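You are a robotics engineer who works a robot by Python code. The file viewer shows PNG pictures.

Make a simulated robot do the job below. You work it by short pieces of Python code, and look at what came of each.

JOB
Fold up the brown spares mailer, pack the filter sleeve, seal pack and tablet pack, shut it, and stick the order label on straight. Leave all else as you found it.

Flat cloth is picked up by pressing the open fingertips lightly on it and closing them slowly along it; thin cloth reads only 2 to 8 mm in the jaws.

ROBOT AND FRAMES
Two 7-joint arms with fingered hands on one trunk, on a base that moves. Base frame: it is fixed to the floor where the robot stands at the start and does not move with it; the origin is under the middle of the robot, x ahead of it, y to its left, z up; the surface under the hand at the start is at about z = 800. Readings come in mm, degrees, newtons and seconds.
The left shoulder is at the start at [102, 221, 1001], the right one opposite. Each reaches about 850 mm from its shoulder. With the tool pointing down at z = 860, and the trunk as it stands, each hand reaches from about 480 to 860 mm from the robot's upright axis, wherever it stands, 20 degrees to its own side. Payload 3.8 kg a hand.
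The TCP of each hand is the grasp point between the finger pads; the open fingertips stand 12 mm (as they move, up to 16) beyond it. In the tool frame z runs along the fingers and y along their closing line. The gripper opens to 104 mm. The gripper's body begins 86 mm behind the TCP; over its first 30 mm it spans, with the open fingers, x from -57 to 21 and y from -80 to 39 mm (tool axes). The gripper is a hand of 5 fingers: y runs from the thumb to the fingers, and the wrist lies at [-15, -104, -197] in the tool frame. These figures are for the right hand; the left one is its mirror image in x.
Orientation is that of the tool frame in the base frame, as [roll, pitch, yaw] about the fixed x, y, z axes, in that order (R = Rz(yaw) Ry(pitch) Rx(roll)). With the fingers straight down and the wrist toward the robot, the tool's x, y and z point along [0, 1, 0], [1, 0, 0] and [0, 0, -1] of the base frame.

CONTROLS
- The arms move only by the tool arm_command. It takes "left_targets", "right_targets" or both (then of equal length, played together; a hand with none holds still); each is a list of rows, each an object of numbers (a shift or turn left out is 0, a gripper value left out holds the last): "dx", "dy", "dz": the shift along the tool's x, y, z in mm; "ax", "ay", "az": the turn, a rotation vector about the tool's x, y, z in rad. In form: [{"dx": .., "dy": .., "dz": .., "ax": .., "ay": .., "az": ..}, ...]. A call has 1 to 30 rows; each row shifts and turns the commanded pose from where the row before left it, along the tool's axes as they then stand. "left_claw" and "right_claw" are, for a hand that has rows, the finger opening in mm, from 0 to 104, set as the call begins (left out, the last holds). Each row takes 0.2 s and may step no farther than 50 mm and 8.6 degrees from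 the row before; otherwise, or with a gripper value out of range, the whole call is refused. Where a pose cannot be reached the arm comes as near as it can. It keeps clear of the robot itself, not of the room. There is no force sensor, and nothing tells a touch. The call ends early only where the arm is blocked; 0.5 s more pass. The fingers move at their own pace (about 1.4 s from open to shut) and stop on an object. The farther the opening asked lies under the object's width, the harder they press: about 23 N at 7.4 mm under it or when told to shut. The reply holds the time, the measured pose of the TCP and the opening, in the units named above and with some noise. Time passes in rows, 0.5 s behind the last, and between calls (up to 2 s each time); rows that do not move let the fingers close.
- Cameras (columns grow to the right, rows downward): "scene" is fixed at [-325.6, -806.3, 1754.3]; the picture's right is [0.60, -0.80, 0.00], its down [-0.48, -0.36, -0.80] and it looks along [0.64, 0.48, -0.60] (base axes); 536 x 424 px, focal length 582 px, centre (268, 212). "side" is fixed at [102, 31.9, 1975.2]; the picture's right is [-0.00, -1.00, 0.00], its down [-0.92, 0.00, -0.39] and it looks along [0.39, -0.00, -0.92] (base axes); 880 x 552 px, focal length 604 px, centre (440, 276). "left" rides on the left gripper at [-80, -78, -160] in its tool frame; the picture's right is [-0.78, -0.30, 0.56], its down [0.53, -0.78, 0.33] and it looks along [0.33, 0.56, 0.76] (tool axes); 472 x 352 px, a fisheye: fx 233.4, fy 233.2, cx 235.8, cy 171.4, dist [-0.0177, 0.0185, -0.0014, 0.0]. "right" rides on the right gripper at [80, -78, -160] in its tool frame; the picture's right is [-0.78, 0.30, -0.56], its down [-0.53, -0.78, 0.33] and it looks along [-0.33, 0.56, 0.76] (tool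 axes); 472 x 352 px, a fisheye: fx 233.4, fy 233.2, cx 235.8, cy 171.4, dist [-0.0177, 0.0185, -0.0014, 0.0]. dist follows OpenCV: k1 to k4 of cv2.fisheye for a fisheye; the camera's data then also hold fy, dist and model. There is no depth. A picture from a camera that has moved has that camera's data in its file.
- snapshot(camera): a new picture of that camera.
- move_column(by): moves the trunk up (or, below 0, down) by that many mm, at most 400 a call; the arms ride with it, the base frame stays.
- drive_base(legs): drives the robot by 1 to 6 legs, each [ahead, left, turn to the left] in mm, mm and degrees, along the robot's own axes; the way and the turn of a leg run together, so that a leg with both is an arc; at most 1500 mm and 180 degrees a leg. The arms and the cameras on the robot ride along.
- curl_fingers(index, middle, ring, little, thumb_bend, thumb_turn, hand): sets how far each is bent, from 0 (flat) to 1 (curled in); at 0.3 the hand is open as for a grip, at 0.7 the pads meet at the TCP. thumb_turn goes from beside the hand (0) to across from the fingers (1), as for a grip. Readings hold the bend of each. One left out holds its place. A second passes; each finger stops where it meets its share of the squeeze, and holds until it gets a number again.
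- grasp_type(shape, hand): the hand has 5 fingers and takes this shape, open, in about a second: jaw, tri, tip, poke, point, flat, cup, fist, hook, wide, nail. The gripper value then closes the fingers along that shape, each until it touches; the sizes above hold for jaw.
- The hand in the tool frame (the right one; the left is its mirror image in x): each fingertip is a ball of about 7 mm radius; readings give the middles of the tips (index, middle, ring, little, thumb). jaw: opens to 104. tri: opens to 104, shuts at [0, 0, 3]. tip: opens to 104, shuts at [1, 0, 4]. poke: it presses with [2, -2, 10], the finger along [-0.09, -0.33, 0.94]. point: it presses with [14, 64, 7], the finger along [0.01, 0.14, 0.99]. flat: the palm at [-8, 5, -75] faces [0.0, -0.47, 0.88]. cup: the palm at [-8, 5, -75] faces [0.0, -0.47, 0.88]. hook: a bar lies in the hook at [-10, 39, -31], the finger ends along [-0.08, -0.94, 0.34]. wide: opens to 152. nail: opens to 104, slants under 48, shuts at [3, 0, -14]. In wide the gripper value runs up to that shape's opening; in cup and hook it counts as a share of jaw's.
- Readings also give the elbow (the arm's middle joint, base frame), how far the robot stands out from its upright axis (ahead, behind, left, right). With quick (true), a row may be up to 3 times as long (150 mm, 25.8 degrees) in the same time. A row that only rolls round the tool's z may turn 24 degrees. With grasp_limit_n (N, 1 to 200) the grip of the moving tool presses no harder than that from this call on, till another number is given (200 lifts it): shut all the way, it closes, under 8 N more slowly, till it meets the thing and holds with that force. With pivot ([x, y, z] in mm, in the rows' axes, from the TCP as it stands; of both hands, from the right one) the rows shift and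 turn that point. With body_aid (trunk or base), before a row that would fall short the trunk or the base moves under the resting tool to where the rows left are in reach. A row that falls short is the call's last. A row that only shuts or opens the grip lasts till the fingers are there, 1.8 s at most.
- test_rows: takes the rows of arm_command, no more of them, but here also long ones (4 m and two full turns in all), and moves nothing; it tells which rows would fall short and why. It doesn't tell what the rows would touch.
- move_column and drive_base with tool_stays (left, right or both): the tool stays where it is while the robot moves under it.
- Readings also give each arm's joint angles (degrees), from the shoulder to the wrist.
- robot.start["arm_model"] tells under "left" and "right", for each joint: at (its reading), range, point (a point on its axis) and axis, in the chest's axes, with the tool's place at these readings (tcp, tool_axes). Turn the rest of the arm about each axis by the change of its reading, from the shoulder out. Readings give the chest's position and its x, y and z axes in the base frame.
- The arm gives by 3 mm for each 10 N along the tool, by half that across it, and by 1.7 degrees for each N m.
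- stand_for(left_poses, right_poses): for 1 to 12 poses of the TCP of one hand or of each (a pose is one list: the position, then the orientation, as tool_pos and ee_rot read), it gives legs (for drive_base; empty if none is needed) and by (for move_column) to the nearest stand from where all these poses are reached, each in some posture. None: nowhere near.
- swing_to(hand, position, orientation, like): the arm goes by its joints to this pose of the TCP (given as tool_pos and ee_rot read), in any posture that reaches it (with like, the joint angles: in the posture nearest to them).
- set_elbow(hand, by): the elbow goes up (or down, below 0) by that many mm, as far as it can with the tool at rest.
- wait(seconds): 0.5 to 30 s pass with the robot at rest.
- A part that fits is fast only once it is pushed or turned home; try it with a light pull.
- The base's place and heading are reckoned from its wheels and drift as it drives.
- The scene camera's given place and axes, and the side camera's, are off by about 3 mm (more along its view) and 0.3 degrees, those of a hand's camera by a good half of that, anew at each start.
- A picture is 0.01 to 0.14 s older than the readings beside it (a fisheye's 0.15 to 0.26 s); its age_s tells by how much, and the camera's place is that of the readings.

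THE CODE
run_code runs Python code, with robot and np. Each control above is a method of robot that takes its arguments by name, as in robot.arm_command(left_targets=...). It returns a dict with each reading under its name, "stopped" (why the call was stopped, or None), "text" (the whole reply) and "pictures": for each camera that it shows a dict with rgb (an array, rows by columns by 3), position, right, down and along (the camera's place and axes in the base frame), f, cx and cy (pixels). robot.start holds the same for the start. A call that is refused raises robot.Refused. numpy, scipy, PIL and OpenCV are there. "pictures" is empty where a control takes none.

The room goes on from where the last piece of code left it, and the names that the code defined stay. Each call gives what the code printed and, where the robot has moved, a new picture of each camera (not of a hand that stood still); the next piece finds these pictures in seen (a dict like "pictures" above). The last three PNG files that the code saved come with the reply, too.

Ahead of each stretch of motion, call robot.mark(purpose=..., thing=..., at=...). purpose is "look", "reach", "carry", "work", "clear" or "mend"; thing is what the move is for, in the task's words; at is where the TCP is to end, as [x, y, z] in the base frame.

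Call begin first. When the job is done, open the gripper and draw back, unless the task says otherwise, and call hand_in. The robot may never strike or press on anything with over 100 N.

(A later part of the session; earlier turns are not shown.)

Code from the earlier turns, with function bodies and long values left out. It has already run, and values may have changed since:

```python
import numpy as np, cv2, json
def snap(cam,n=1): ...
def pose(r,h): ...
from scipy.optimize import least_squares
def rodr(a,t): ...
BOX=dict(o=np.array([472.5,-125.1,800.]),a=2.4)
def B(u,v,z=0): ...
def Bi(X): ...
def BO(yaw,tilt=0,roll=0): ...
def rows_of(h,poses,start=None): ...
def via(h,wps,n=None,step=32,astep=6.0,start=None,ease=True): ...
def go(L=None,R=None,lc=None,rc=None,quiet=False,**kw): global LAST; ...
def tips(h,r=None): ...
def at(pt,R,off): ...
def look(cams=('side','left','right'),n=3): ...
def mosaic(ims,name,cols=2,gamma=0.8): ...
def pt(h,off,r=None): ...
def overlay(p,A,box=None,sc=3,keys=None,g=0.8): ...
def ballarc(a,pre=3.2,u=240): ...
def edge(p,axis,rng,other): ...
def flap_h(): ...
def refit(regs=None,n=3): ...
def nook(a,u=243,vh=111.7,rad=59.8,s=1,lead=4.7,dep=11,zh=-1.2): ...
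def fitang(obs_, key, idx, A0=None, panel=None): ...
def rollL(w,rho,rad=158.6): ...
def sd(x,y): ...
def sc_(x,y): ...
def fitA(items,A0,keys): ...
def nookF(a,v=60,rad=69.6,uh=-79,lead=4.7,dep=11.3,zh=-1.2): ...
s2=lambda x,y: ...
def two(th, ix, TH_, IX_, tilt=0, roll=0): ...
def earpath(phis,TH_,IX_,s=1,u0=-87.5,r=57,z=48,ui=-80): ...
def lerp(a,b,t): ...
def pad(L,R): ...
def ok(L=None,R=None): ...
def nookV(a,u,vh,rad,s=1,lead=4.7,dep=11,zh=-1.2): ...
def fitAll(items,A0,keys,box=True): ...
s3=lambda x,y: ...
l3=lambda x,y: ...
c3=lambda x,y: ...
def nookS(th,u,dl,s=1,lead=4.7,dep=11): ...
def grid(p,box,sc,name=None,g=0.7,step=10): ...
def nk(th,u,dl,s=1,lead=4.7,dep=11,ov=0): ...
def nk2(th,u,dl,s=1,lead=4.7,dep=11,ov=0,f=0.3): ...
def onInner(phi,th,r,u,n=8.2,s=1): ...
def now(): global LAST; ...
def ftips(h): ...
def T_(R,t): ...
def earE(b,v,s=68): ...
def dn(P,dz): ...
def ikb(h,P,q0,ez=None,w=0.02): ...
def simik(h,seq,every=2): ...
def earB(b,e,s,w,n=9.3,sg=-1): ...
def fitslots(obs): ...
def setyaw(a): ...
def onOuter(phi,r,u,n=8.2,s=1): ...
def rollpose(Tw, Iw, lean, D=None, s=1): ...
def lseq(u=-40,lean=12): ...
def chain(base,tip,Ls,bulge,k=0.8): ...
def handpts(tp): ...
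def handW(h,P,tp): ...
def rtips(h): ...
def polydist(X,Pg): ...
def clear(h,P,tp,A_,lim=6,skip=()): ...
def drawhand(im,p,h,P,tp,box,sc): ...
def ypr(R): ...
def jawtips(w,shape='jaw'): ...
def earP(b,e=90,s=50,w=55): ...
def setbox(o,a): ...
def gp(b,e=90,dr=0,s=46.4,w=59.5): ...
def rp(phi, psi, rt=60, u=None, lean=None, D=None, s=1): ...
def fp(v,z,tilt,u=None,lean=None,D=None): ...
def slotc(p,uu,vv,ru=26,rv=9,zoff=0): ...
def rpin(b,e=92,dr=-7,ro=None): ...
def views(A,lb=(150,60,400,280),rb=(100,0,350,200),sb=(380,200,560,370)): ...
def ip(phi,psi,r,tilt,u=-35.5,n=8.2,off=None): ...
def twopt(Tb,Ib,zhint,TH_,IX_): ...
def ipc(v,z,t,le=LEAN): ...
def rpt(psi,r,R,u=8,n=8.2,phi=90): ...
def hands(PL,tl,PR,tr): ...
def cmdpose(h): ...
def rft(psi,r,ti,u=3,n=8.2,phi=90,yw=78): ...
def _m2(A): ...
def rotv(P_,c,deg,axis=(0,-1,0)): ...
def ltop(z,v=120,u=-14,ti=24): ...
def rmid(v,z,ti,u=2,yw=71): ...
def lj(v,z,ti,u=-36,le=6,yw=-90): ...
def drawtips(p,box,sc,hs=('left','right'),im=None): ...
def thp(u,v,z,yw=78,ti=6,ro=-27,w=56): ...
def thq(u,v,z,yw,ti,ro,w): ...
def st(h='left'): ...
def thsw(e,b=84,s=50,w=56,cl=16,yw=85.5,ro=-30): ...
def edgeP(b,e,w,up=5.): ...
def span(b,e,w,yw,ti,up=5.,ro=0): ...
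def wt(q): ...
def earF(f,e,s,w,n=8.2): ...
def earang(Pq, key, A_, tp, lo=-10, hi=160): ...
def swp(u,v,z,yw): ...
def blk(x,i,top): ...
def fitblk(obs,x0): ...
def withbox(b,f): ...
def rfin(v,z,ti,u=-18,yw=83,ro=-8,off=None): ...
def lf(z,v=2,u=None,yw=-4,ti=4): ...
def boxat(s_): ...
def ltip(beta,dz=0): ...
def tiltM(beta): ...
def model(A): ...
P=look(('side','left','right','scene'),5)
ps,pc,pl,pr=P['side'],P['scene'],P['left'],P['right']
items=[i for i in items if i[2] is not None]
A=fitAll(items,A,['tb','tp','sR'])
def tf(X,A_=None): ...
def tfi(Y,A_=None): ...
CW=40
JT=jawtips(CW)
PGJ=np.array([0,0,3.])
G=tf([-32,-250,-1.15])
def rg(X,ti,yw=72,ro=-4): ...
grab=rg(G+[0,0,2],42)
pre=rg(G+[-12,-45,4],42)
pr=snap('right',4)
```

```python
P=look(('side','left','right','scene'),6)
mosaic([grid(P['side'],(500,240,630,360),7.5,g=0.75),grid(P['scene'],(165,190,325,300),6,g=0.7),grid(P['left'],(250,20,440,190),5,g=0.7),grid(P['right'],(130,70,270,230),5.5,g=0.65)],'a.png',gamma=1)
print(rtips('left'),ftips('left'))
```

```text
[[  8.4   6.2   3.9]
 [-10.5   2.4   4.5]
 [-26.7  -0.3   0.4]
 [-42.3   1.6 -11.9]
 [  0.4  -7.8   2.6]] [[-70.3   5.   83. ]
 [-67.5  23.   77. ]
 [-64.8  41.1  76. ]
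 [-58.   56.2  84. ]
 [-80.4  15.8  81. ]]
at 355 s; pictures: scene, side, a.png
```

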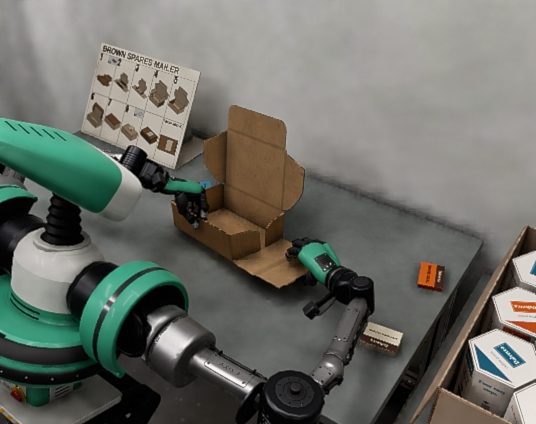

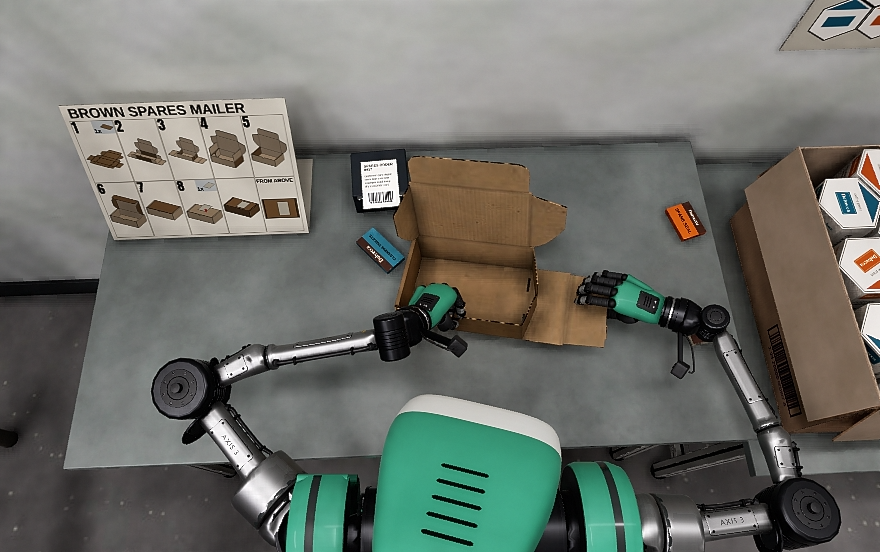

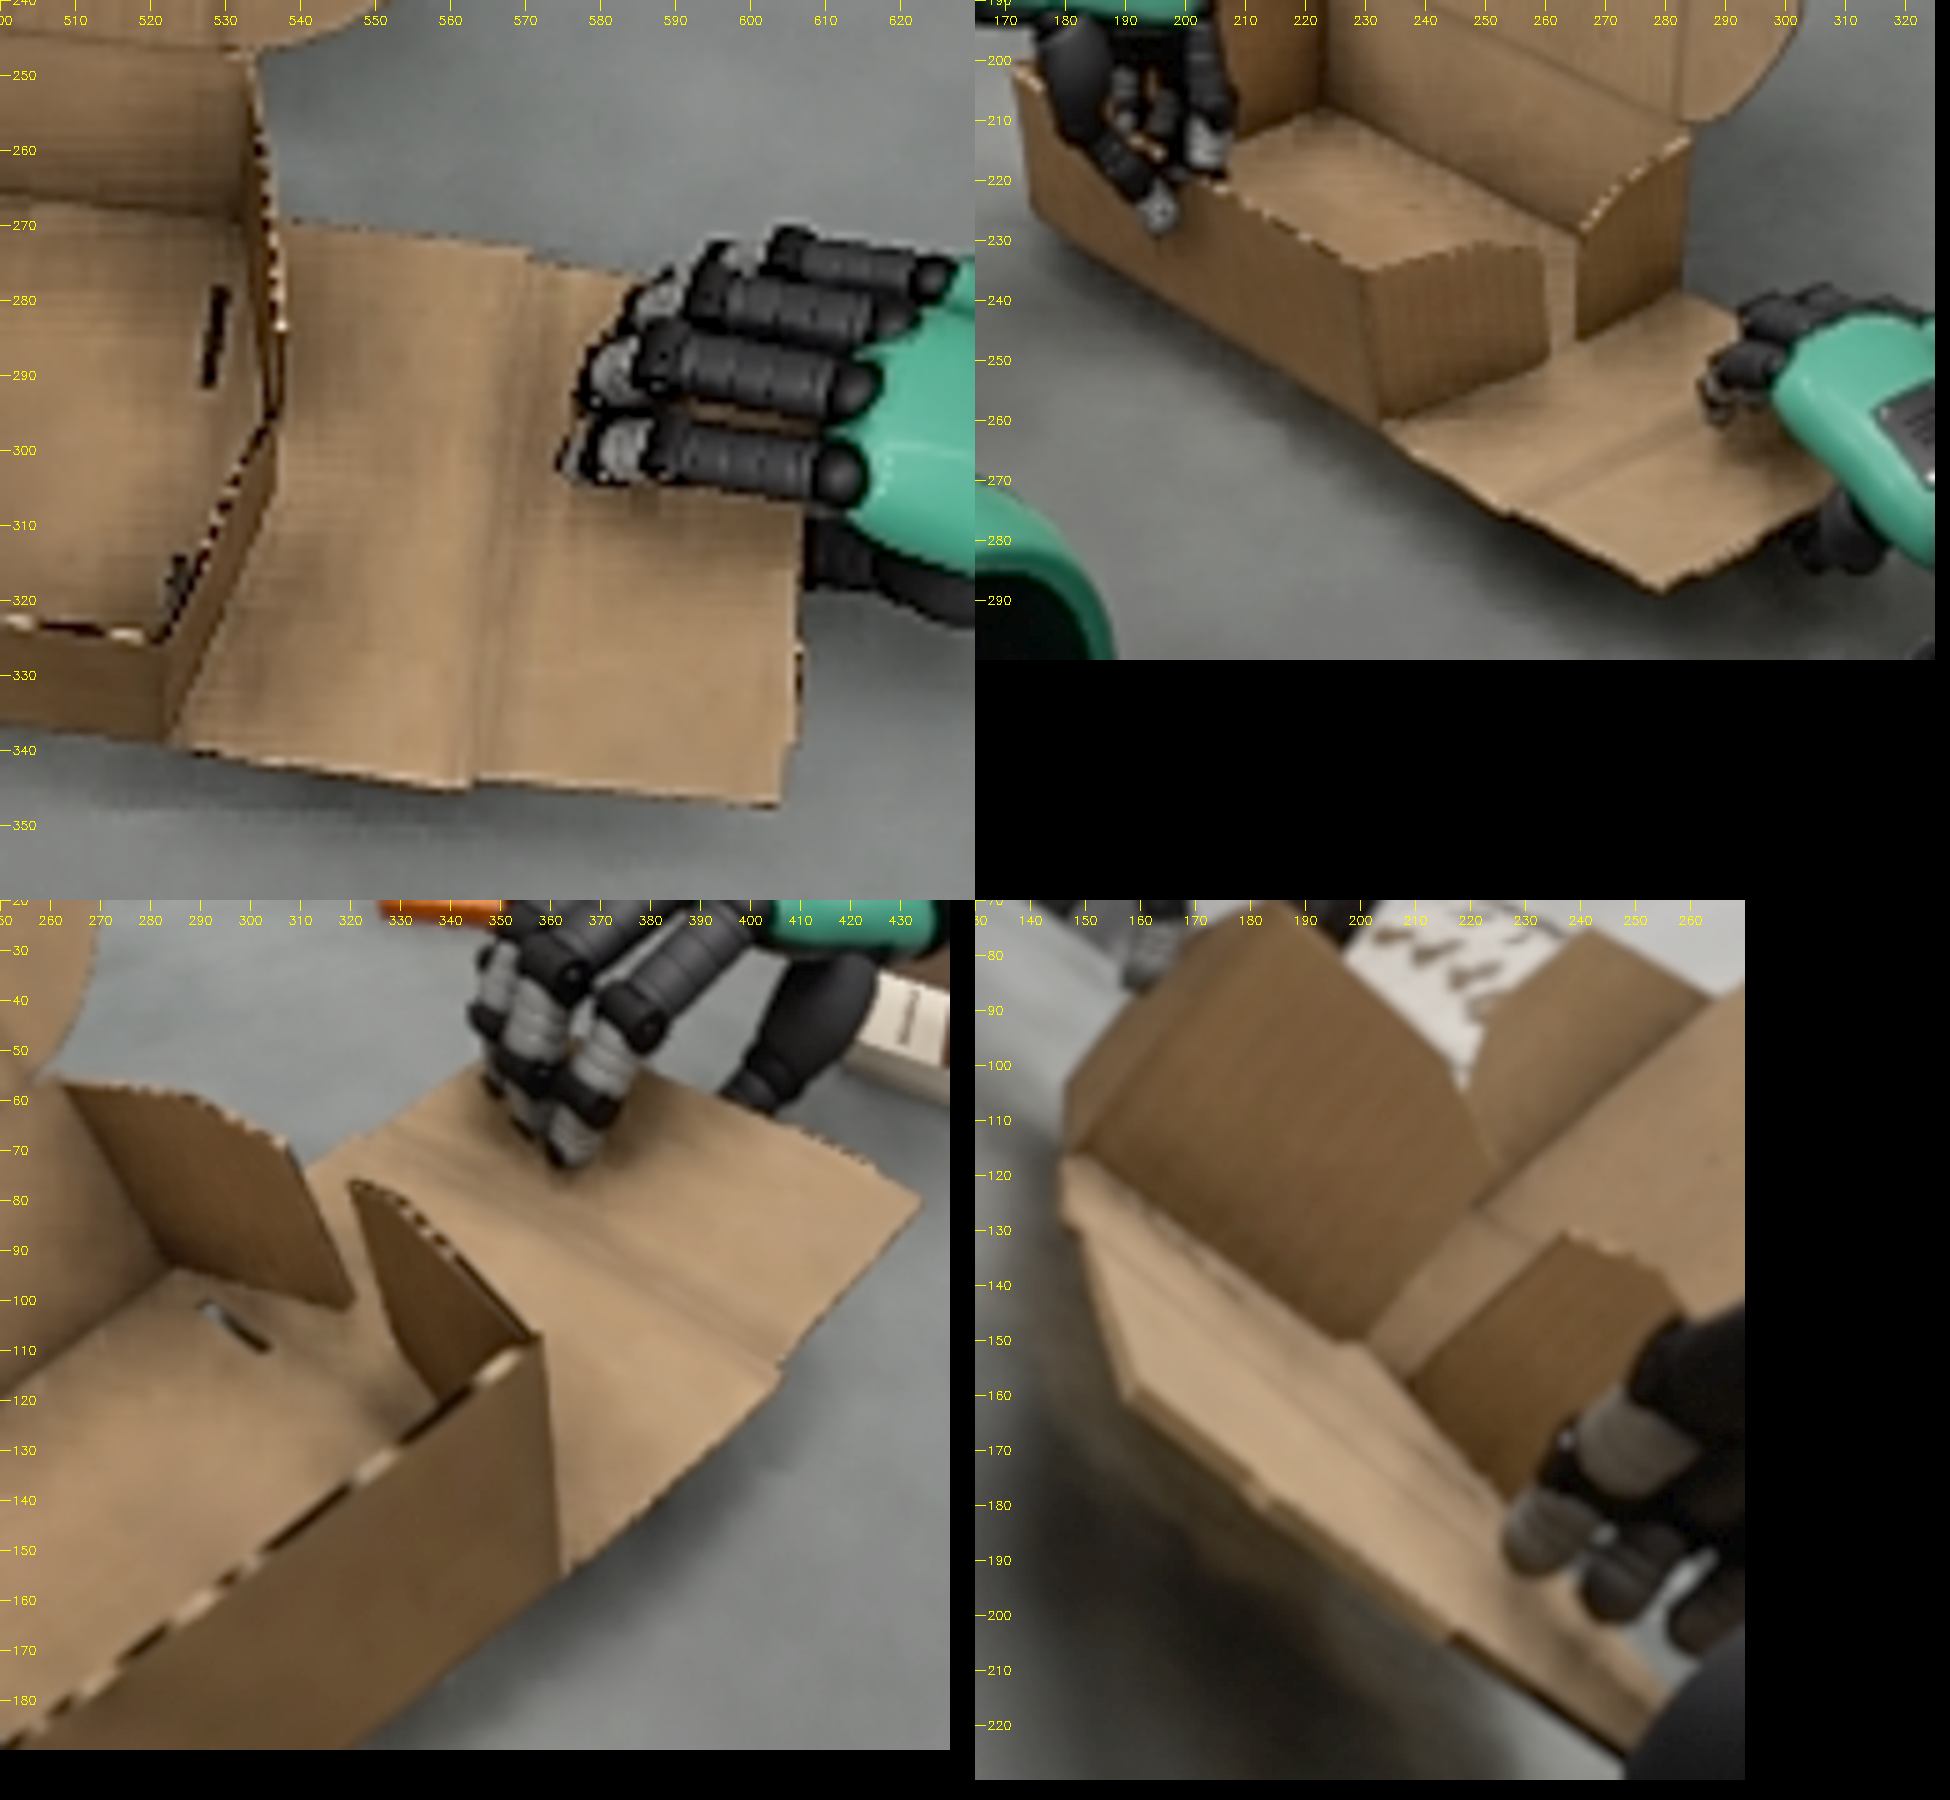

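```python
ps,pc,pl,pr=P['side'],P['scene'],P['left'],P['right']
items=[((ps,604,347.6),'iR',1),((ps,562.8,345.3),'sR',1),((ps,570.6,273),'sR',2),((ps,528.5,285),'slotRc',1),((ps,523,339.3),'sR',0),
((pc,279.4,289),'iR',1),((pc,232.7,261),'sR',0),((pc,174.2,225.2),'sL',0),((pc,171.6,201.5),'f',2),((pl,434.5,80.5),'iR',1),((pl,406,116),'sR',1),((pl,364,155),'sR',0),((pl,297,105.5),'slotRc',1),((pr,157.5,159.5),'iR',1),((pr,146,128.5),'sR',1)]
A=fitAll(items,A,['tb','tp','sR'])
print(model(A)['iR'].round(0),model(A)['base'].round(0));print(tips('right'),tfi(pt('left',(0,0,3))),tfi(pt('right',(0,0,3))))
```

```text
{'o': array([542.8, -28.8, 800. ]), 'a': np.float64(-10.864723596728169)} {'dL': 76, 'b': 85.2, 'l': -0.5, 'f': 85, 'efL': 90, 'efR': 77, 'ebL': 90, 'iL': 180, 'sL': 90, 'ebR': 77, 'tb': 7.9, 'tp': 6.2, 'sR': 1.7, 'iR': 0} res [ 0.2 -1.4 -1.  -1.5 -0.6 -0.8 -0.1 -0.8  0.3 -0.4 -0.3 -3.2  0.5  0.5  0.1  0.1 -0.9 -0.5  1.1 -0.8  0.3 -0.9 -0.3 -0.5  0.2  0.7 -1.2  0.  -1.   0.3]
[[ -75. -197.   64.]
 [ -72. -267.   76.]
 [  75. -270.   60.]
 [  77. -200.   48.]] [[ -78. -118.   51.]
 [  79. -120.   34.]
 [  79.  123.    0.]
 [ -78.  126.   17.]]
[[   9.3 -212.2   69.8]
 [  26.4 -214.5   70.8]
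 [  41.4 -220.1   75.5]
 [  55.5 -228.9   85.7]
 [   9.8 -253.3   34.8]] [-82.2   7.2  48.6] [  12.4 -237.4   -3.9]
at 355 s; pictures: none, as the robot has not moved
```

```python
G=tf([-18,-252,-1.15+3.8]);print(G)
def rg(X,ti,yw=82,ro=-4): return at(B(*X),BO(yw,ti,ro),PGJ)
grab=rg(G,42);print(clear('right',grab,JT,A,8))
robot.mark(purpose='reach',thing='right side wall of the brown spares mailer',at=grab[0].round(0).tolist())
go(R=via('right',[grab],n=3))
go(R=[grab],rc=0);print(tips('right'),rtips('right'))
LAST=robot.wait(seconds=0.5)
P=look(('side','left','right','scene'),5)
mosaic([overlay(P['side'],A,(390,160,650,370),3.7),overlay(P['left'],A,(180,0,470,250),3.3,keys=['f','slotR','sR','iR','efR','ebR']),grid(P['right'],(110,50,310,270),4,g=0.65,step=20),grid(P['scene'],(165,190,345,310),5.3,g=0.7)],'a.png',gamma=1)
```

```text
[ -16.9 -246.3   64.8]
[]
t 356.4 stopped: None
  right box [ -14.2 -247.7   67.7] err [ 3.2 -0.   0.7] rot err [-0.4 -0.1  0.1] w 38.8 q [-10  72  30 111 148 -59 -80] elb [  88 -503  920]
t 358.1 stopped: None
  right box [ -14.  -247.3   67.6] err [3.5 0.3 0.6] rot err [-0.3  0.1  0.4] w 6.8 q [ -9  72  30 111 149 -59 -80] elb [  88 -503  920]
[[ -18.5 -238.8   69.1]
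 [  -1.6 -242.7   69.5]
 [  13.2 -250.3   70.1]
 [  27.4 -258.1   82.8]
 [ -14.9 -257.7   55.3]] [[  5.9   6.9   3.7]
 [-11.4   5.9   3.5]
 [-27.3   2.1   0.5]
 [-43.3   6.2 -11.8]
 [ -0.3 -15.9   2.3]]
at 359 s; pictures: scene, right, side, a.png
```

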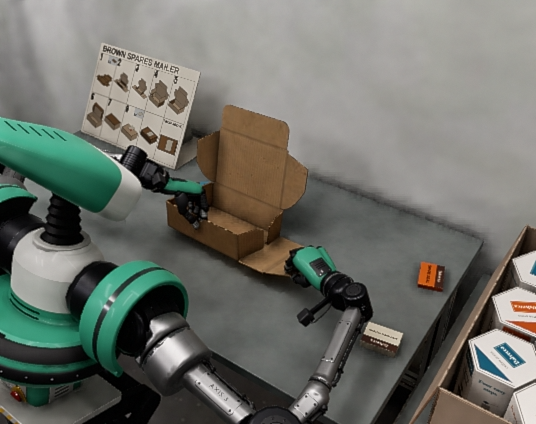

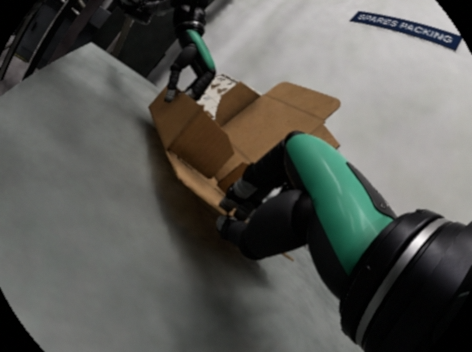

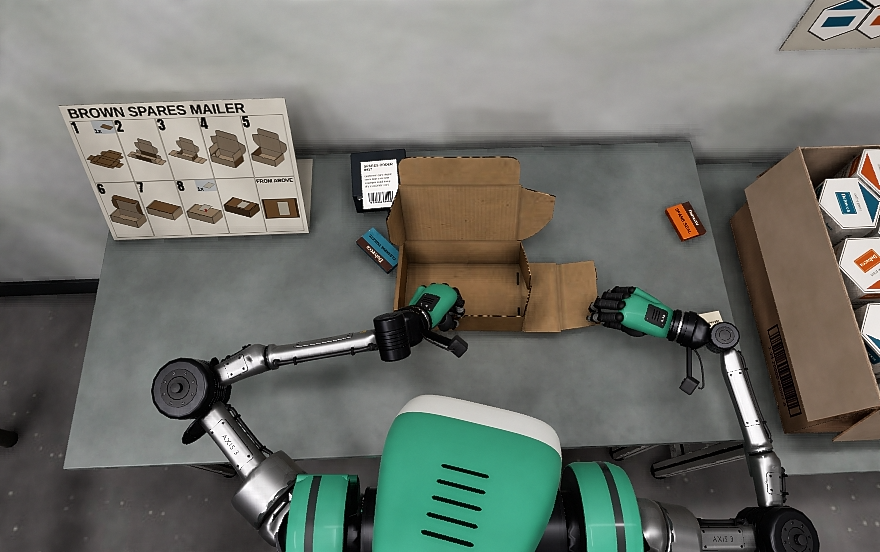

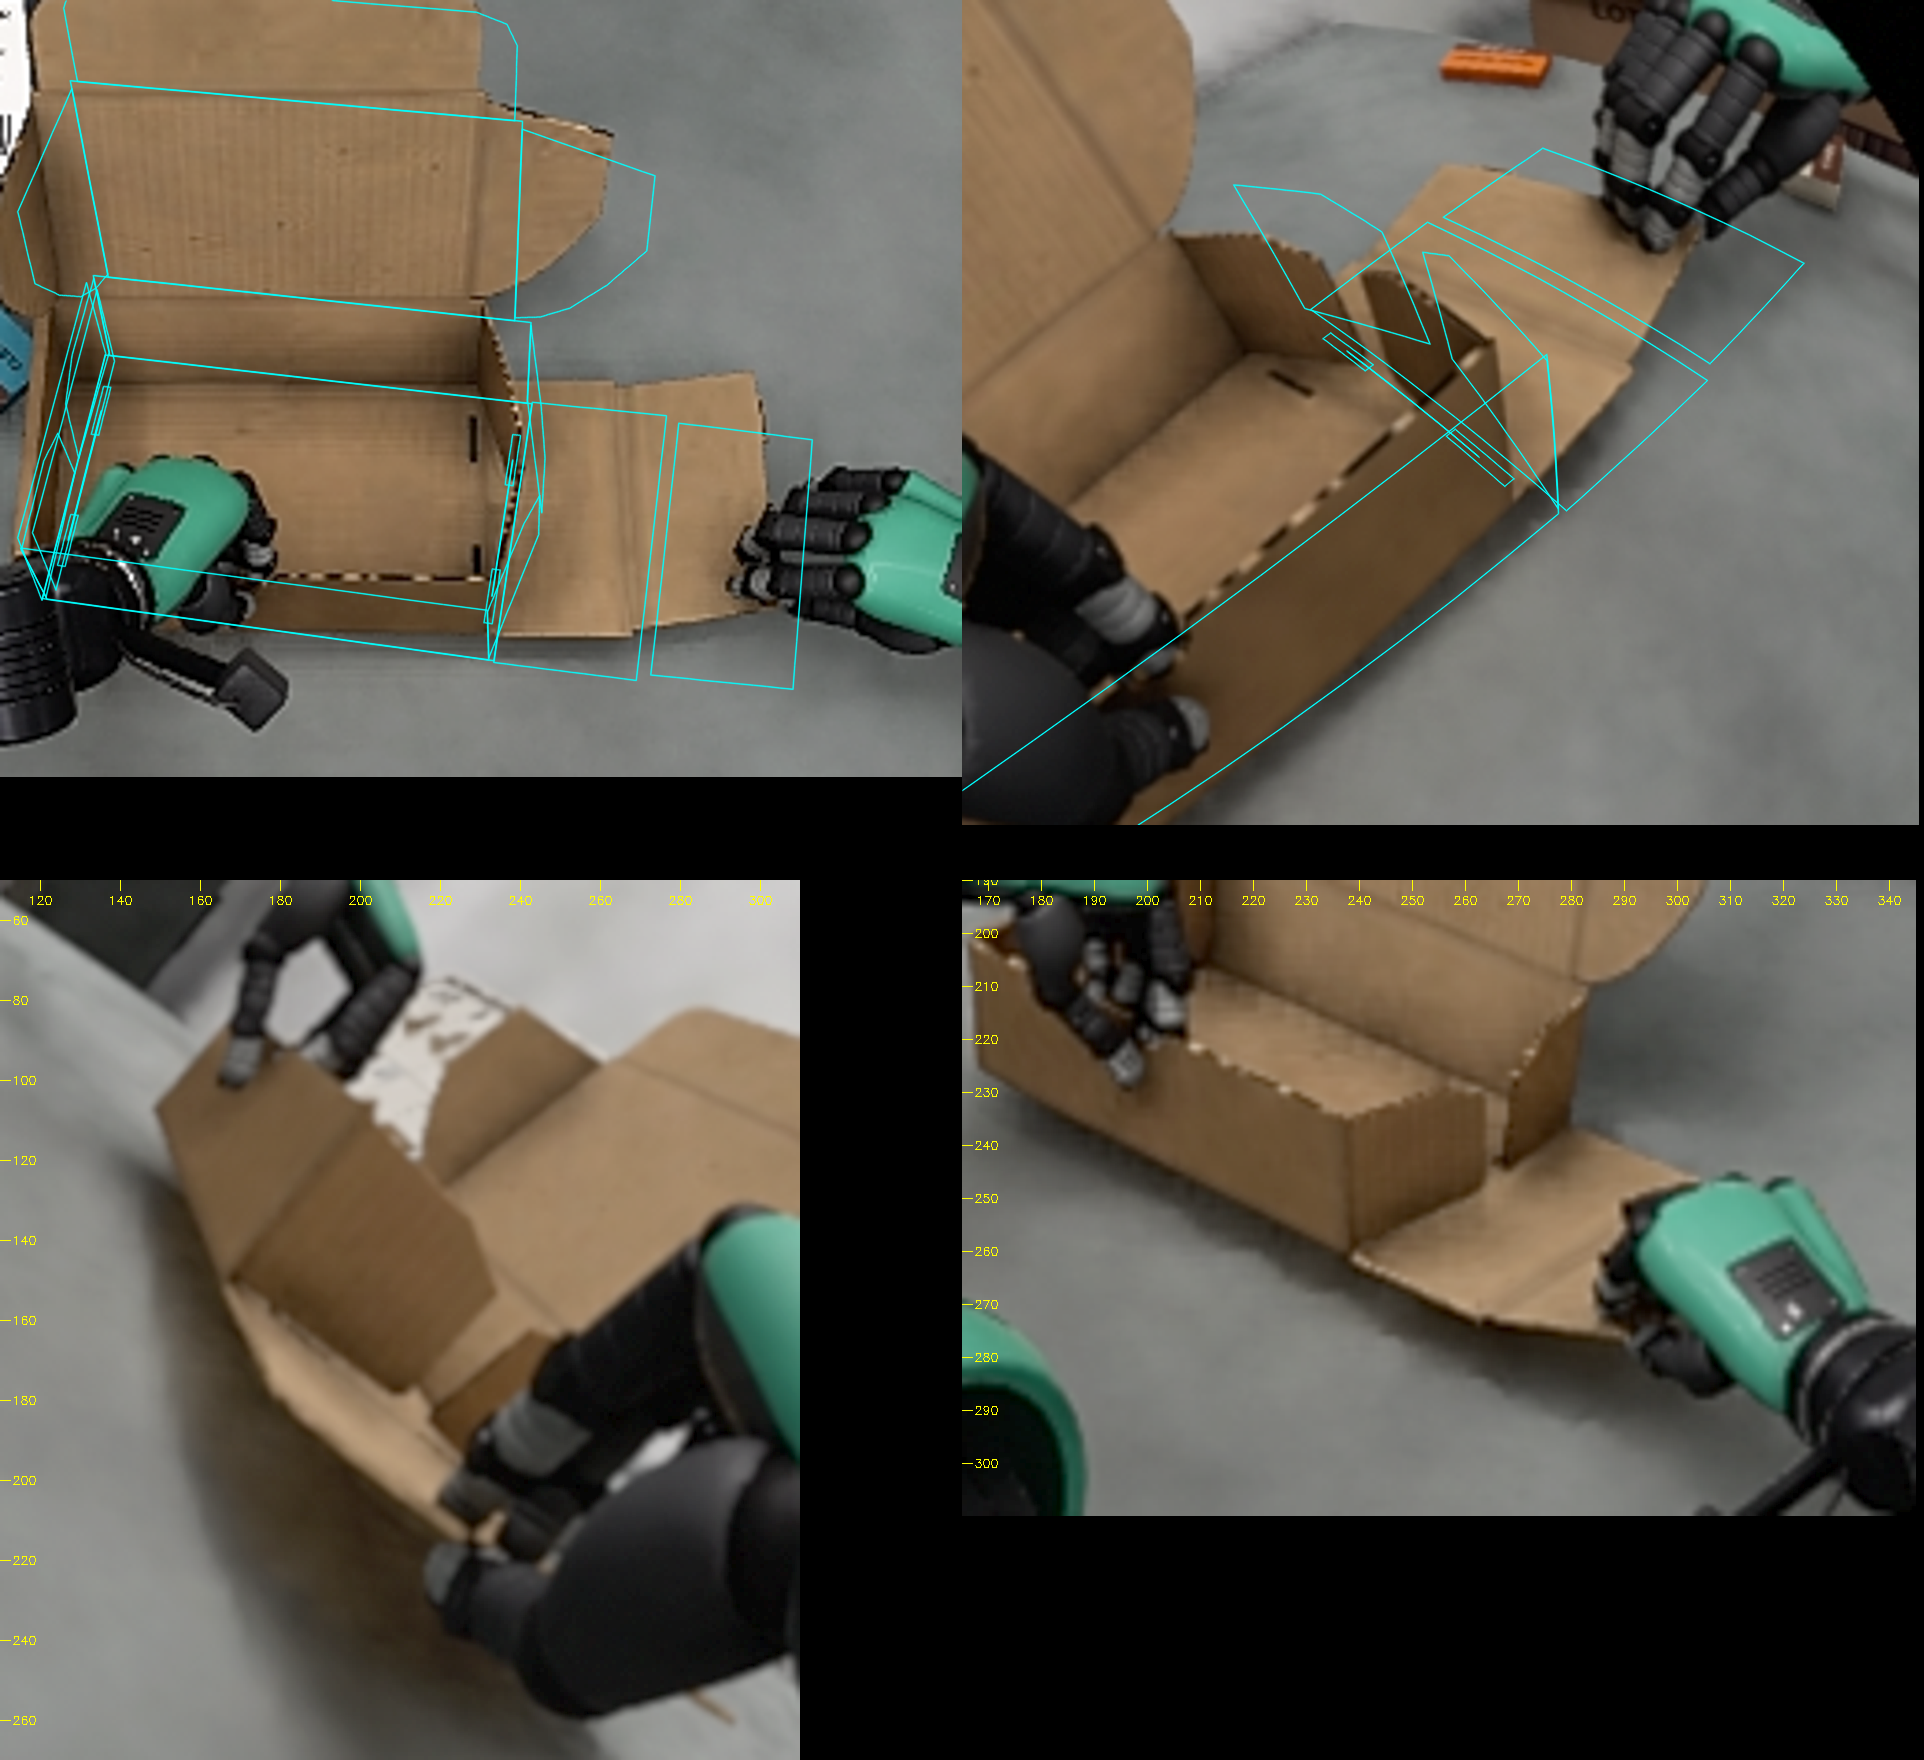

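```python
ps,pc,pl,pr=P['side'],P['scene'],P['left'],P['right']
mosaic([grid(ps,(500,240,630,345),7.5,g=0.75),grid(pl,(250,20,440,190),5,g=0.7)],'a.png',gamma=1)
items=[((ps,593.6,260.8),'iR',2),((ps,561,332.4),'sR',1),((ps,556,263.2),'sR',2),((ps,518,278.7),'slotRc',1),((ps,523.5,331.5),'sR',0),
((pc,262.5,273.5),'sR',1),((pc,238.8,261.2),'sR',0),((pc,168.3,225.7),'sL',0),((pc,166.3,202),'f',2),((pl,327,50.5),'iR',2),((pl,383,112.5),'sR',1),((pl,347.5,150.5),'sR',0),((pl,279.7,116),'slotRc',1),((pr,177.5,178),'sR',1),((pr,149,107),'sL',0),((pr,293.5,260.5),'iR',2)]
A=fitAll(items,A,['tb','tp','sR','iR'])
print(model(A)['iR'].round(0),model(A)['base'].round(0));print(ftips('right'),tfi(pt('left',(0,0,3))),tfi(pt('right',(0,0,3))),clear('right',pose(LAST,'right'),rtips('right'),A,5))
```

```text
{'o': array([544.5, -12.4, 800. ]), 'a': np.float64(-2.439646414243403)} {'dL': 76, 'b': 85.2, 'l': -0.5, 'f': 85, 'efL': 90, 'efR': 77, 'ebL': 90, 'iL': 180, 'sL': 90, 'ebR': 77, 'tb': 3.7, 'tp': 9.3, 'sR': 0.7, 'iR': 15.8} res [ 0.5 -0.4 -1.  -0.7 -0.2  0.  -0.1 -0.3 -1.4 -0.3 -0.3 -1.6 -0.5 -0.9 -0.6 -0.7 -0.2 -1.3 -0.2 -1.7  0.8 -0.   1.3  0.3  0.2  0.2 -0.2  1.1 -1.2  0.3  0.2
  1.8]
[[ -73. -201.   48.]
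 [ -68. -268.   72.]
 [  78. -269.   48.]
 [  77. -202.   24.]] [[ -77. -121.   42.]
 [  79. -122.   16.]
 [  79.  123.    0.]
 [ -77.  125.   26.]]
[[ -55.8 -251.2   69. ]
 [ -41.5 -258.6   71. ]
 [ -27.1 -267.    72. ]
 [ -14.6 -278.5   82. ]
 [ -55.3 -264.2   61. ]] [-83.8   5.5  48.4] [ -58.7 -259.9   18.4] [(-3.0, 'iR', 'ixT'), (-1.8, 'iR', 'riT'), (-1.2, 'iR', 'miT'), (-1.1, 'iR', 'thT')]
at 359 s; pictures: scene, side, a.png
```

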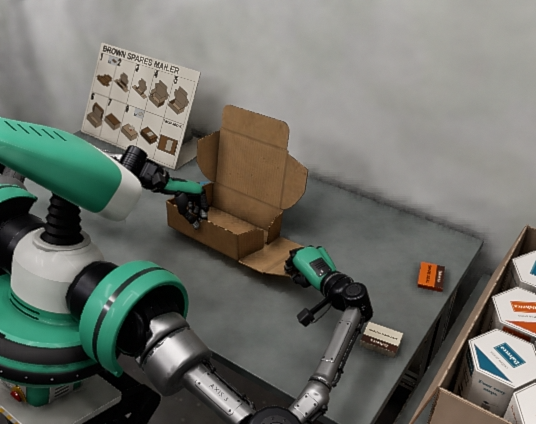

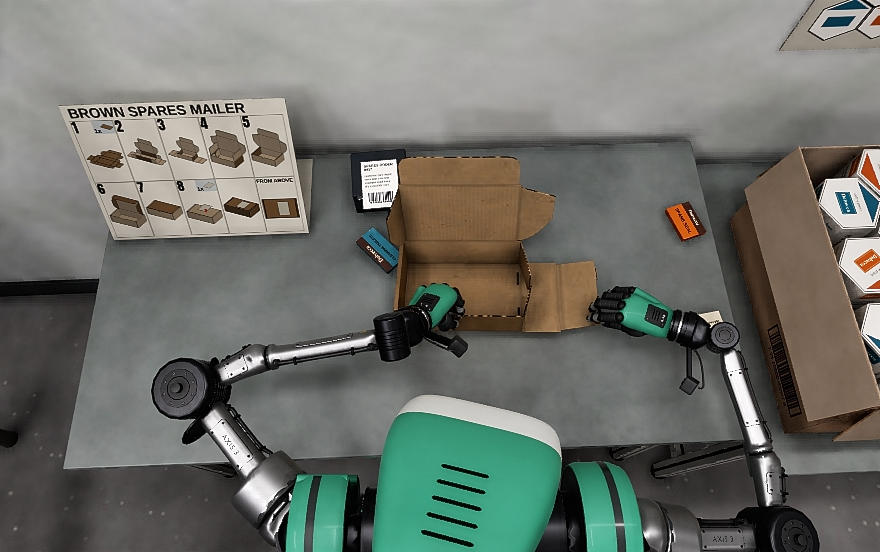

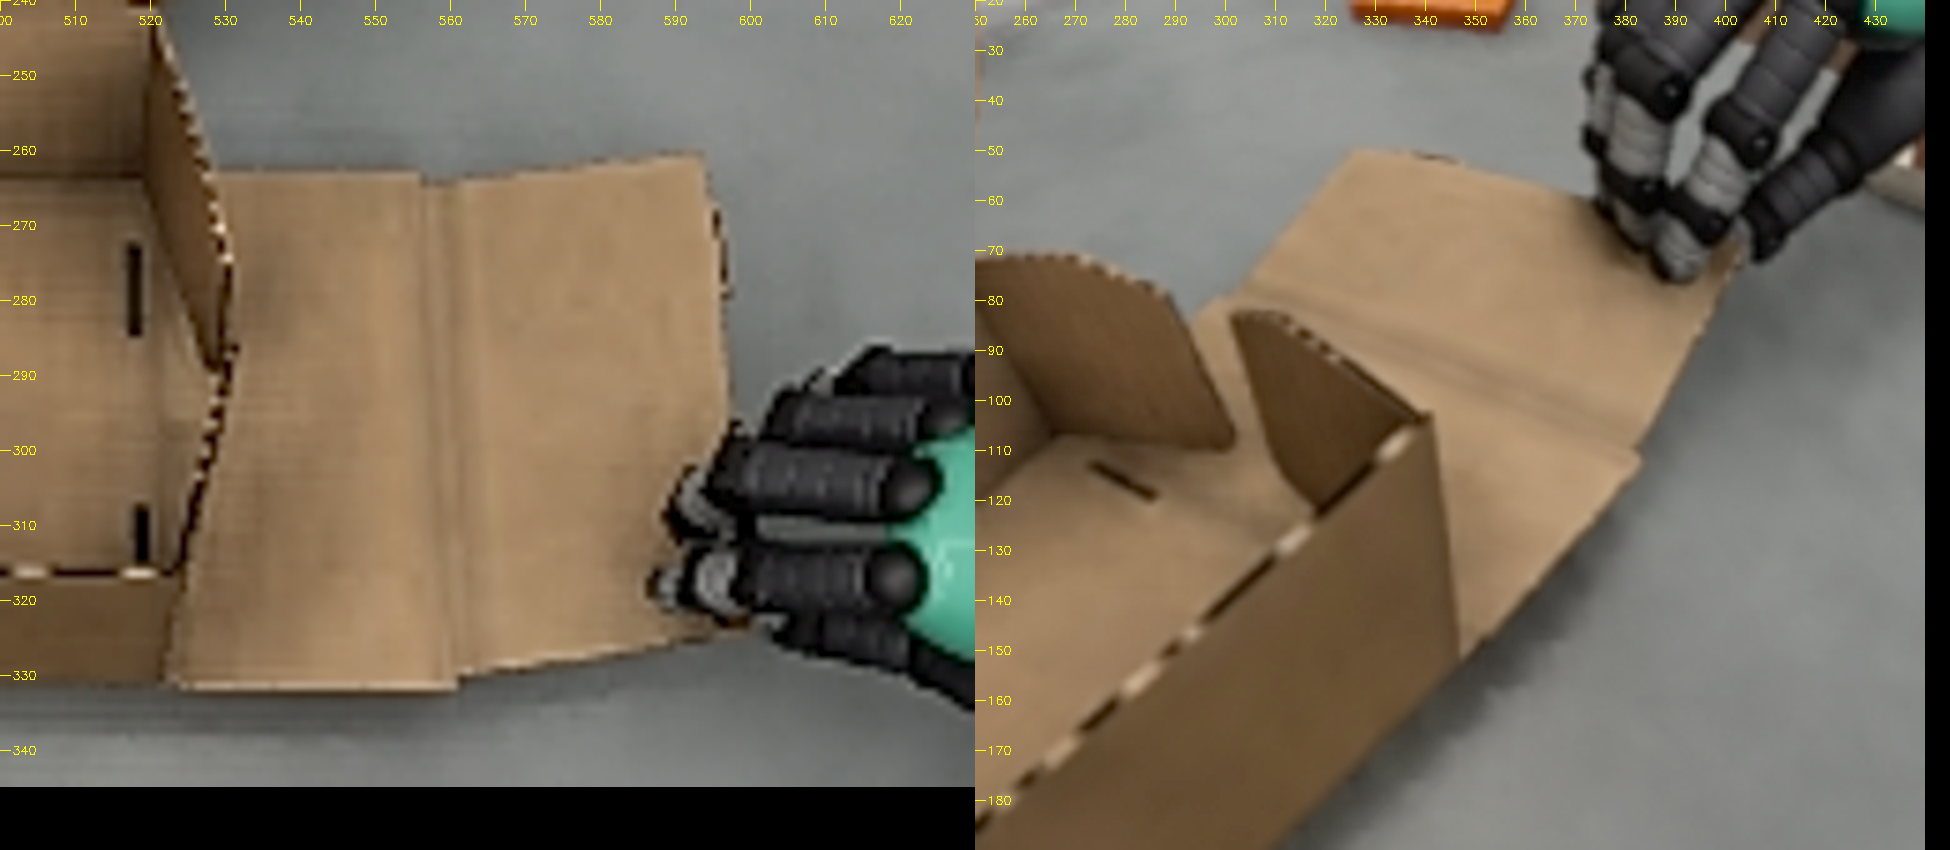

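```python
NEW=dict(o=np.array([548.,-42,800]),a=-13.)
BOX.update(dict(o=NEW['o'].copy(),a=NEW['a']));A.update(tb=0,tp=0)
PGR=np.array([0,-1,3.])
def rpl(phi,th,ti,yw=78,ro=-4,r=59,u=-57): return at(onInner(phi,th,r,u,n=0,s=-1),BO(yw,ti,ro),PGR)
Lf=lambda z:at(B(-83.5,5.5,z),BO(-6,4,0),(0,0,3))
Ls=via('left',[Lf(49)],n=6)+[Lf(45),Lf(41.5)]
Rs=via('right',[rpl(21,24,40)],n=6)+[rpl(22,24,40),rpl(23,24,40)]
print(ok(L=Ls,R=Rs))
robot.mark(purpose='carry',thing='brown spares mailer',at=Ls[-1][0].round(0).tolist())
go(L=Ls,R=Rs);print(rtips('right'),rtips('left'))
A.update(sR=23,iR=24)
P=look(('side','left','right','scene'),5)
mosaic([overlay(P['side'],A,(390,160,650,370),3.7),overlay(P['left'],A,(180,0,470,250),3.3,keys=['f','slotR','sR','iR','efR','ebR']),overlay(P['right'],A,(70,30,310,270),3.5,keys=['f','sR','iR']),grid(P['scene'],(165,190,345,310),5.3,g=0.7)],'a.png',gamma=1)
```

```text
True
t 360.7 stopped: None
  left box [-83.7   4.2  51.2] err [-0.3 -1.3  6.7] rot err [-0.   0.9  0.4] w 0.1 q [116  35 -90 128  59 -80  79] elb [ 355  363 1040]
  right box [ -56.3 -239.    77.6] err [ 0.8 -1.5 -0. ] rot err [-0.6 -0.4  0.7] w 0.3 q [-20  60  45 124 135 -58 -67] elb [  35 -484  890]
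[[  3.2   1.3   3.4]
 [ -9.9   3.2   1.9]
 [-27.    3.5  -0.5]
 [-43.2   2.  -11.7]
 [ -0.3 -10.7   1.6]] [[  6.8   4.4   2.8]
 [-10.3   3.8   3.8]
 [-28.2   0.   -1.1]
 [-42.3   1.6 -11.9]
 [ -1.2  -7.6   2.4]]
at 361 s; pictures: scene, right, left, side, a.png
```

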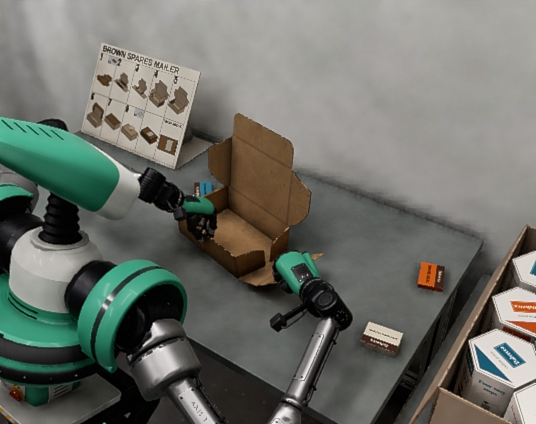

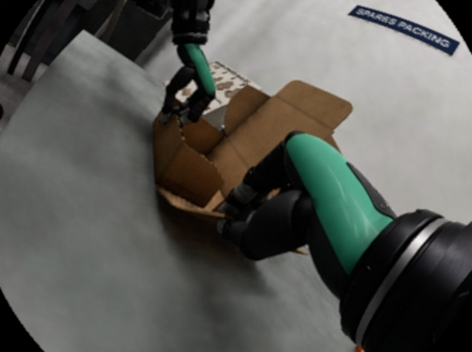

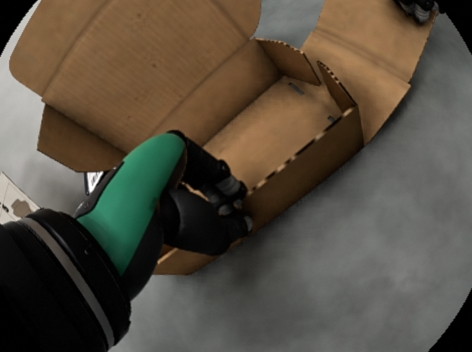

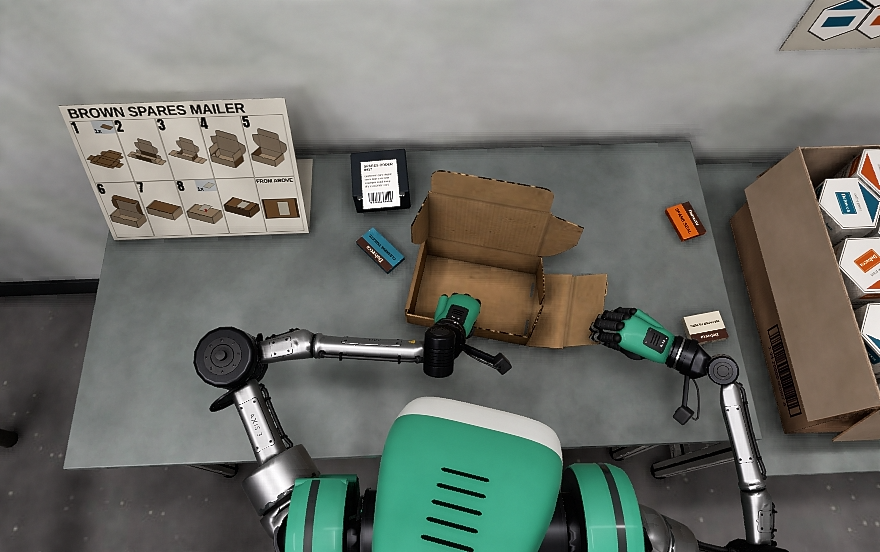

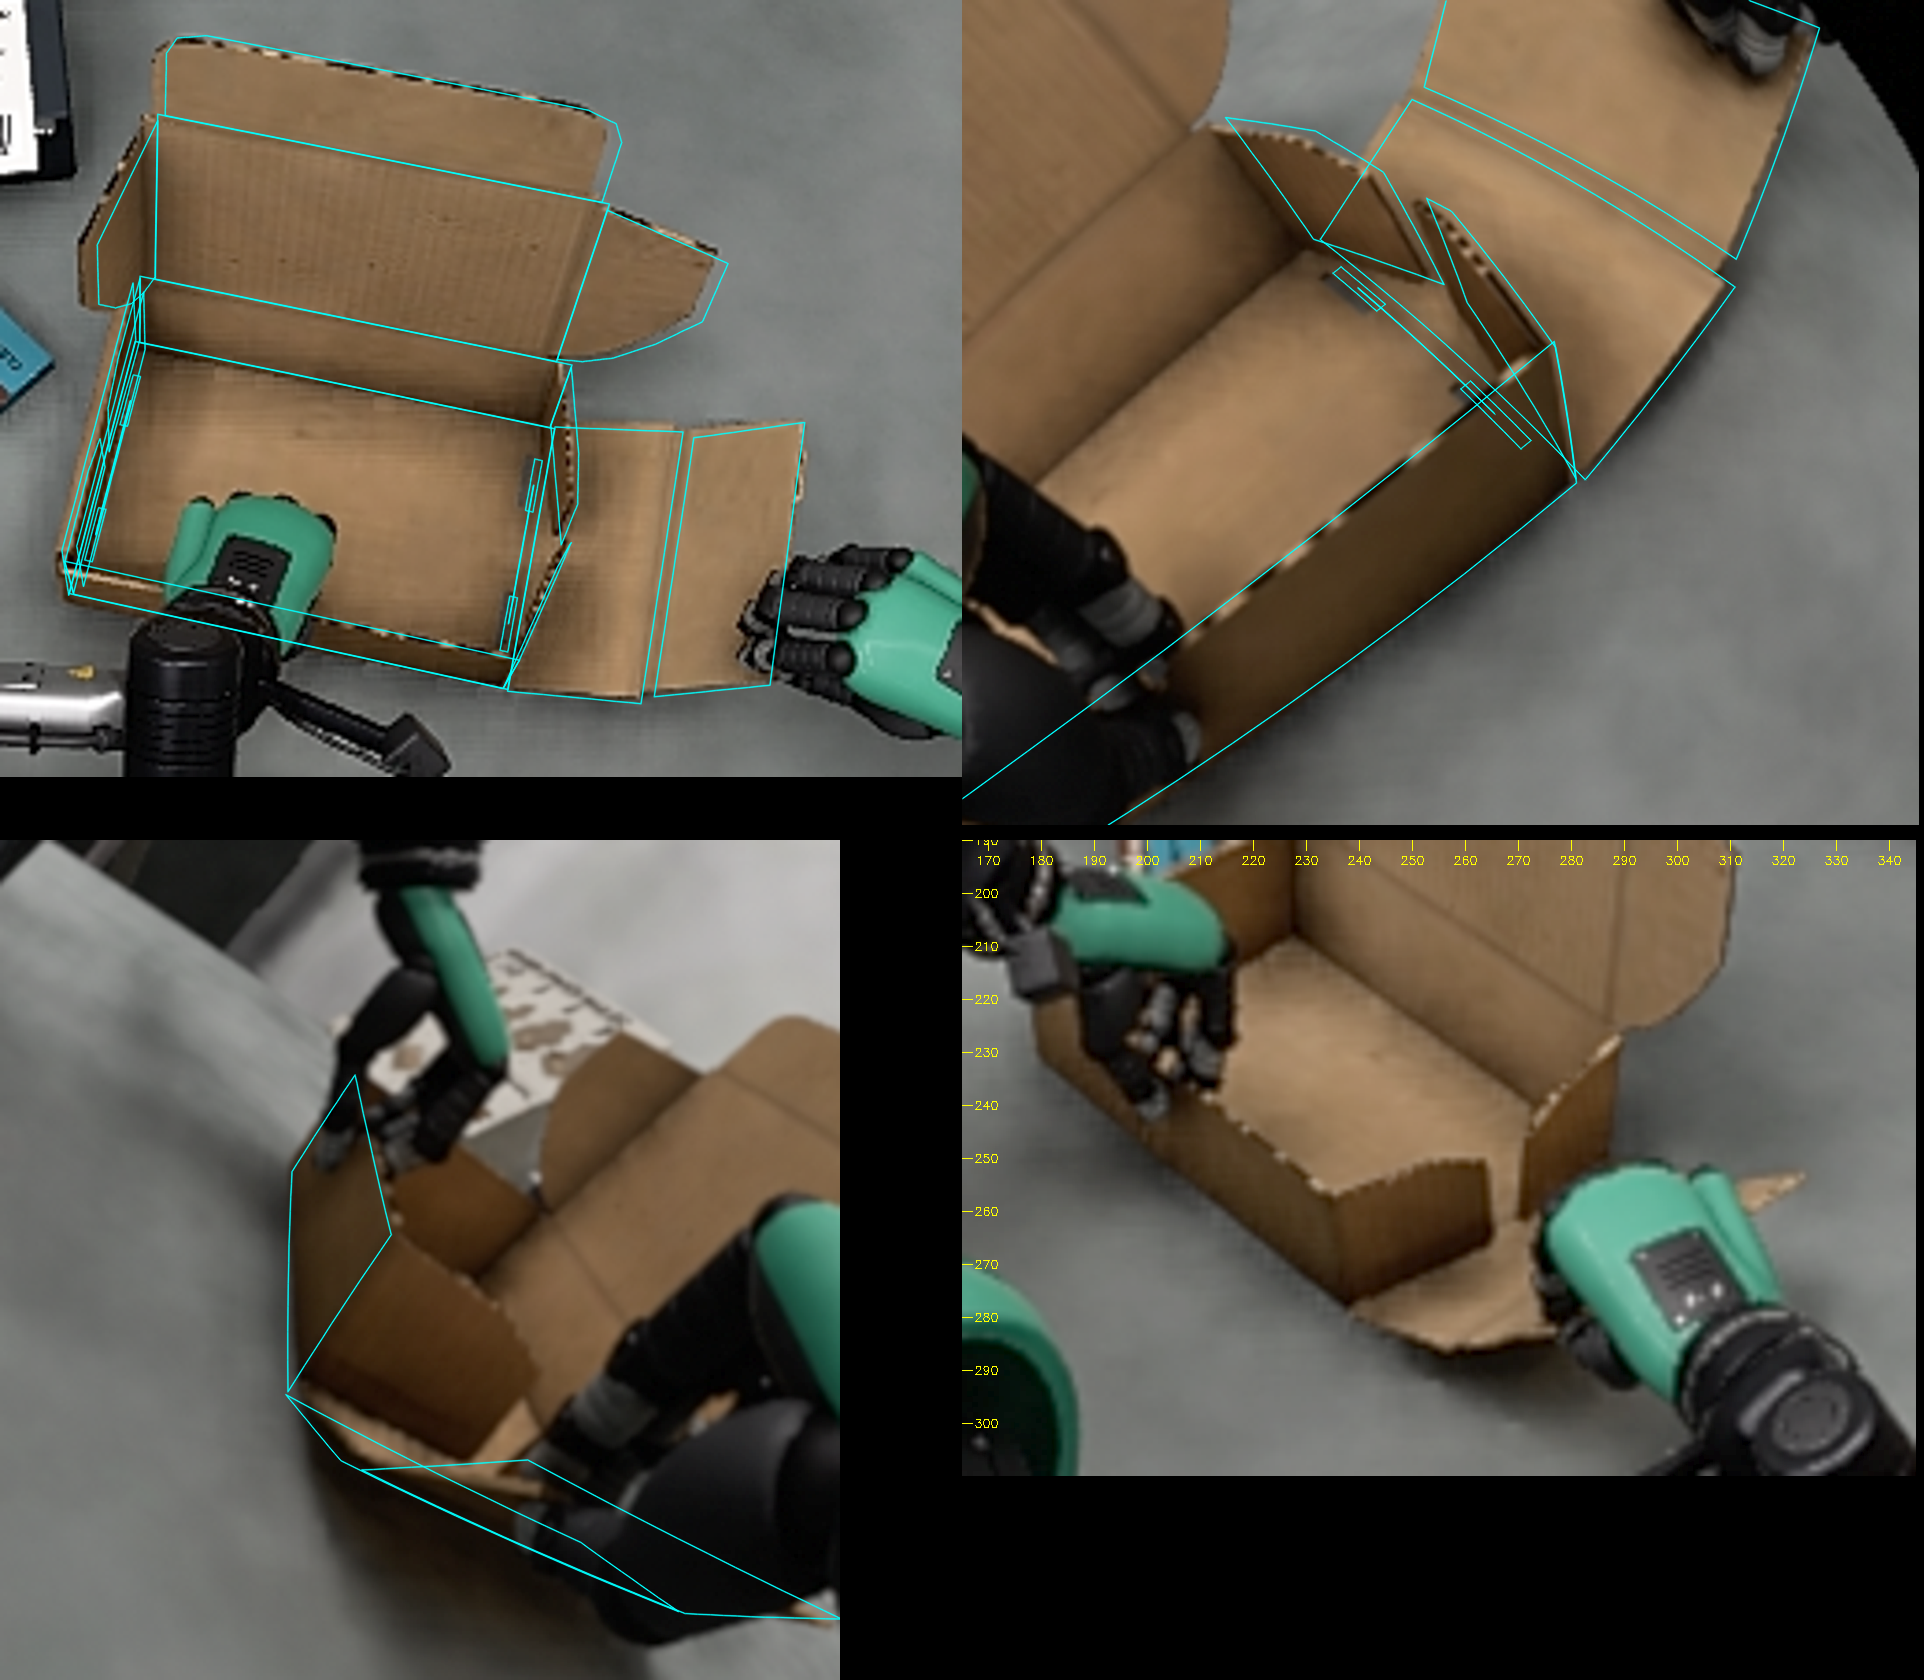

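```python
ps=P['side']
A=fitAll([((ps,406.8,323),'sL',0),((ps,527.2,346),'sR',0),((ps,533.3,291),'slotRc',1),((ps,562.5,348.5),'sR',1),((ps,607.3,274),'iR',2)],A,['sR','iR'])
Xp=pt('right',PGR);print(Xp)
s_=least_squares(lambda x:Bi(onInner(A['sR'],A['iR'],x[0],x[1],n=0,s=-1))-Xp,[59,-57]);print(s_.x,s_.fun)
RR_,UU_=s_.x
def rpl(phi,th,ti,yw=77,ro=-4): return at(onInner(phi,th,RR_,UU_,n=0,s=-1),BO(yw,ti,ro),PGR)
arc1=[rpl(30,25,36),rpl(40,26,28),rpl(50,27,20),rpl(58,28,14)]
arc2=[rpl(68,30,7),rpl(78,34,-1),rpl(85,41,-8),rpl(88,50,-15),rpl(88,58,-21)]
print(ok(R=arc1+arc2),hands(pose(LAST,'left'),rtips('left'),arc2[-1],jawtips(2)),clear('right',arc2[-1],jawtips(2),dict(A,sR=88,iR=58),10))
simik('right',arc1+arc2,2)
```

```text
{'o': array([546.2, -39.3, 800. ]), 'a': np.float64(-11.832982339409014)} {'dL': 76, 'b': 85.2, 'l': -0.5, 'f': 85, 'efL': 90, 'efR': 77, 'ebL': 90, 'iL': 180, 'sL': 90, 'ebR': 77, 'tb': 0, 'tp': 0, 'sR': 25.4, 'iR': 14.4} res [ 0.8 -0.1 -0.4  0.6 -0.7 -0.3  0.   0.2  0.3 -0.3]
[ -58.3 -239.    74.7]
[ 59.5 -58.3] [-0.  -2.  -2.4]
True 5.0 [(-6.2, 'iR', 'riT'), (-2.1, 'iR', 'miT'), (-1.8, 'iR', 'liT'), (-1.7, 'iR', 'thT'), (0.7, 'iR', 'ixT'), (8.0, 'iR', 'ri2'), (8.5, 'iR', 'mi2')]
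0 [-21.  64.  48. 126. 133. -56. -60.] 0.0 [  46. -493.  909.]
2 [-20.  83.  53. 129. 123. -55. -37.] 0.0 [ 104. -514.  983.]
4 [-18. 103.  55. 126. 120. -55. -22.] 0.0 [ 166. -500. 1066.]
6 [-20. 126.  57. 119. 121. -57. -12.] 0.0 [ 232. -442. 1146.]
8 [-23. 141.  57. 111. 123. -64.  -9.] 0.0 [ 271. -385. 1178.]
at 361 s; pictures: scene, side
```

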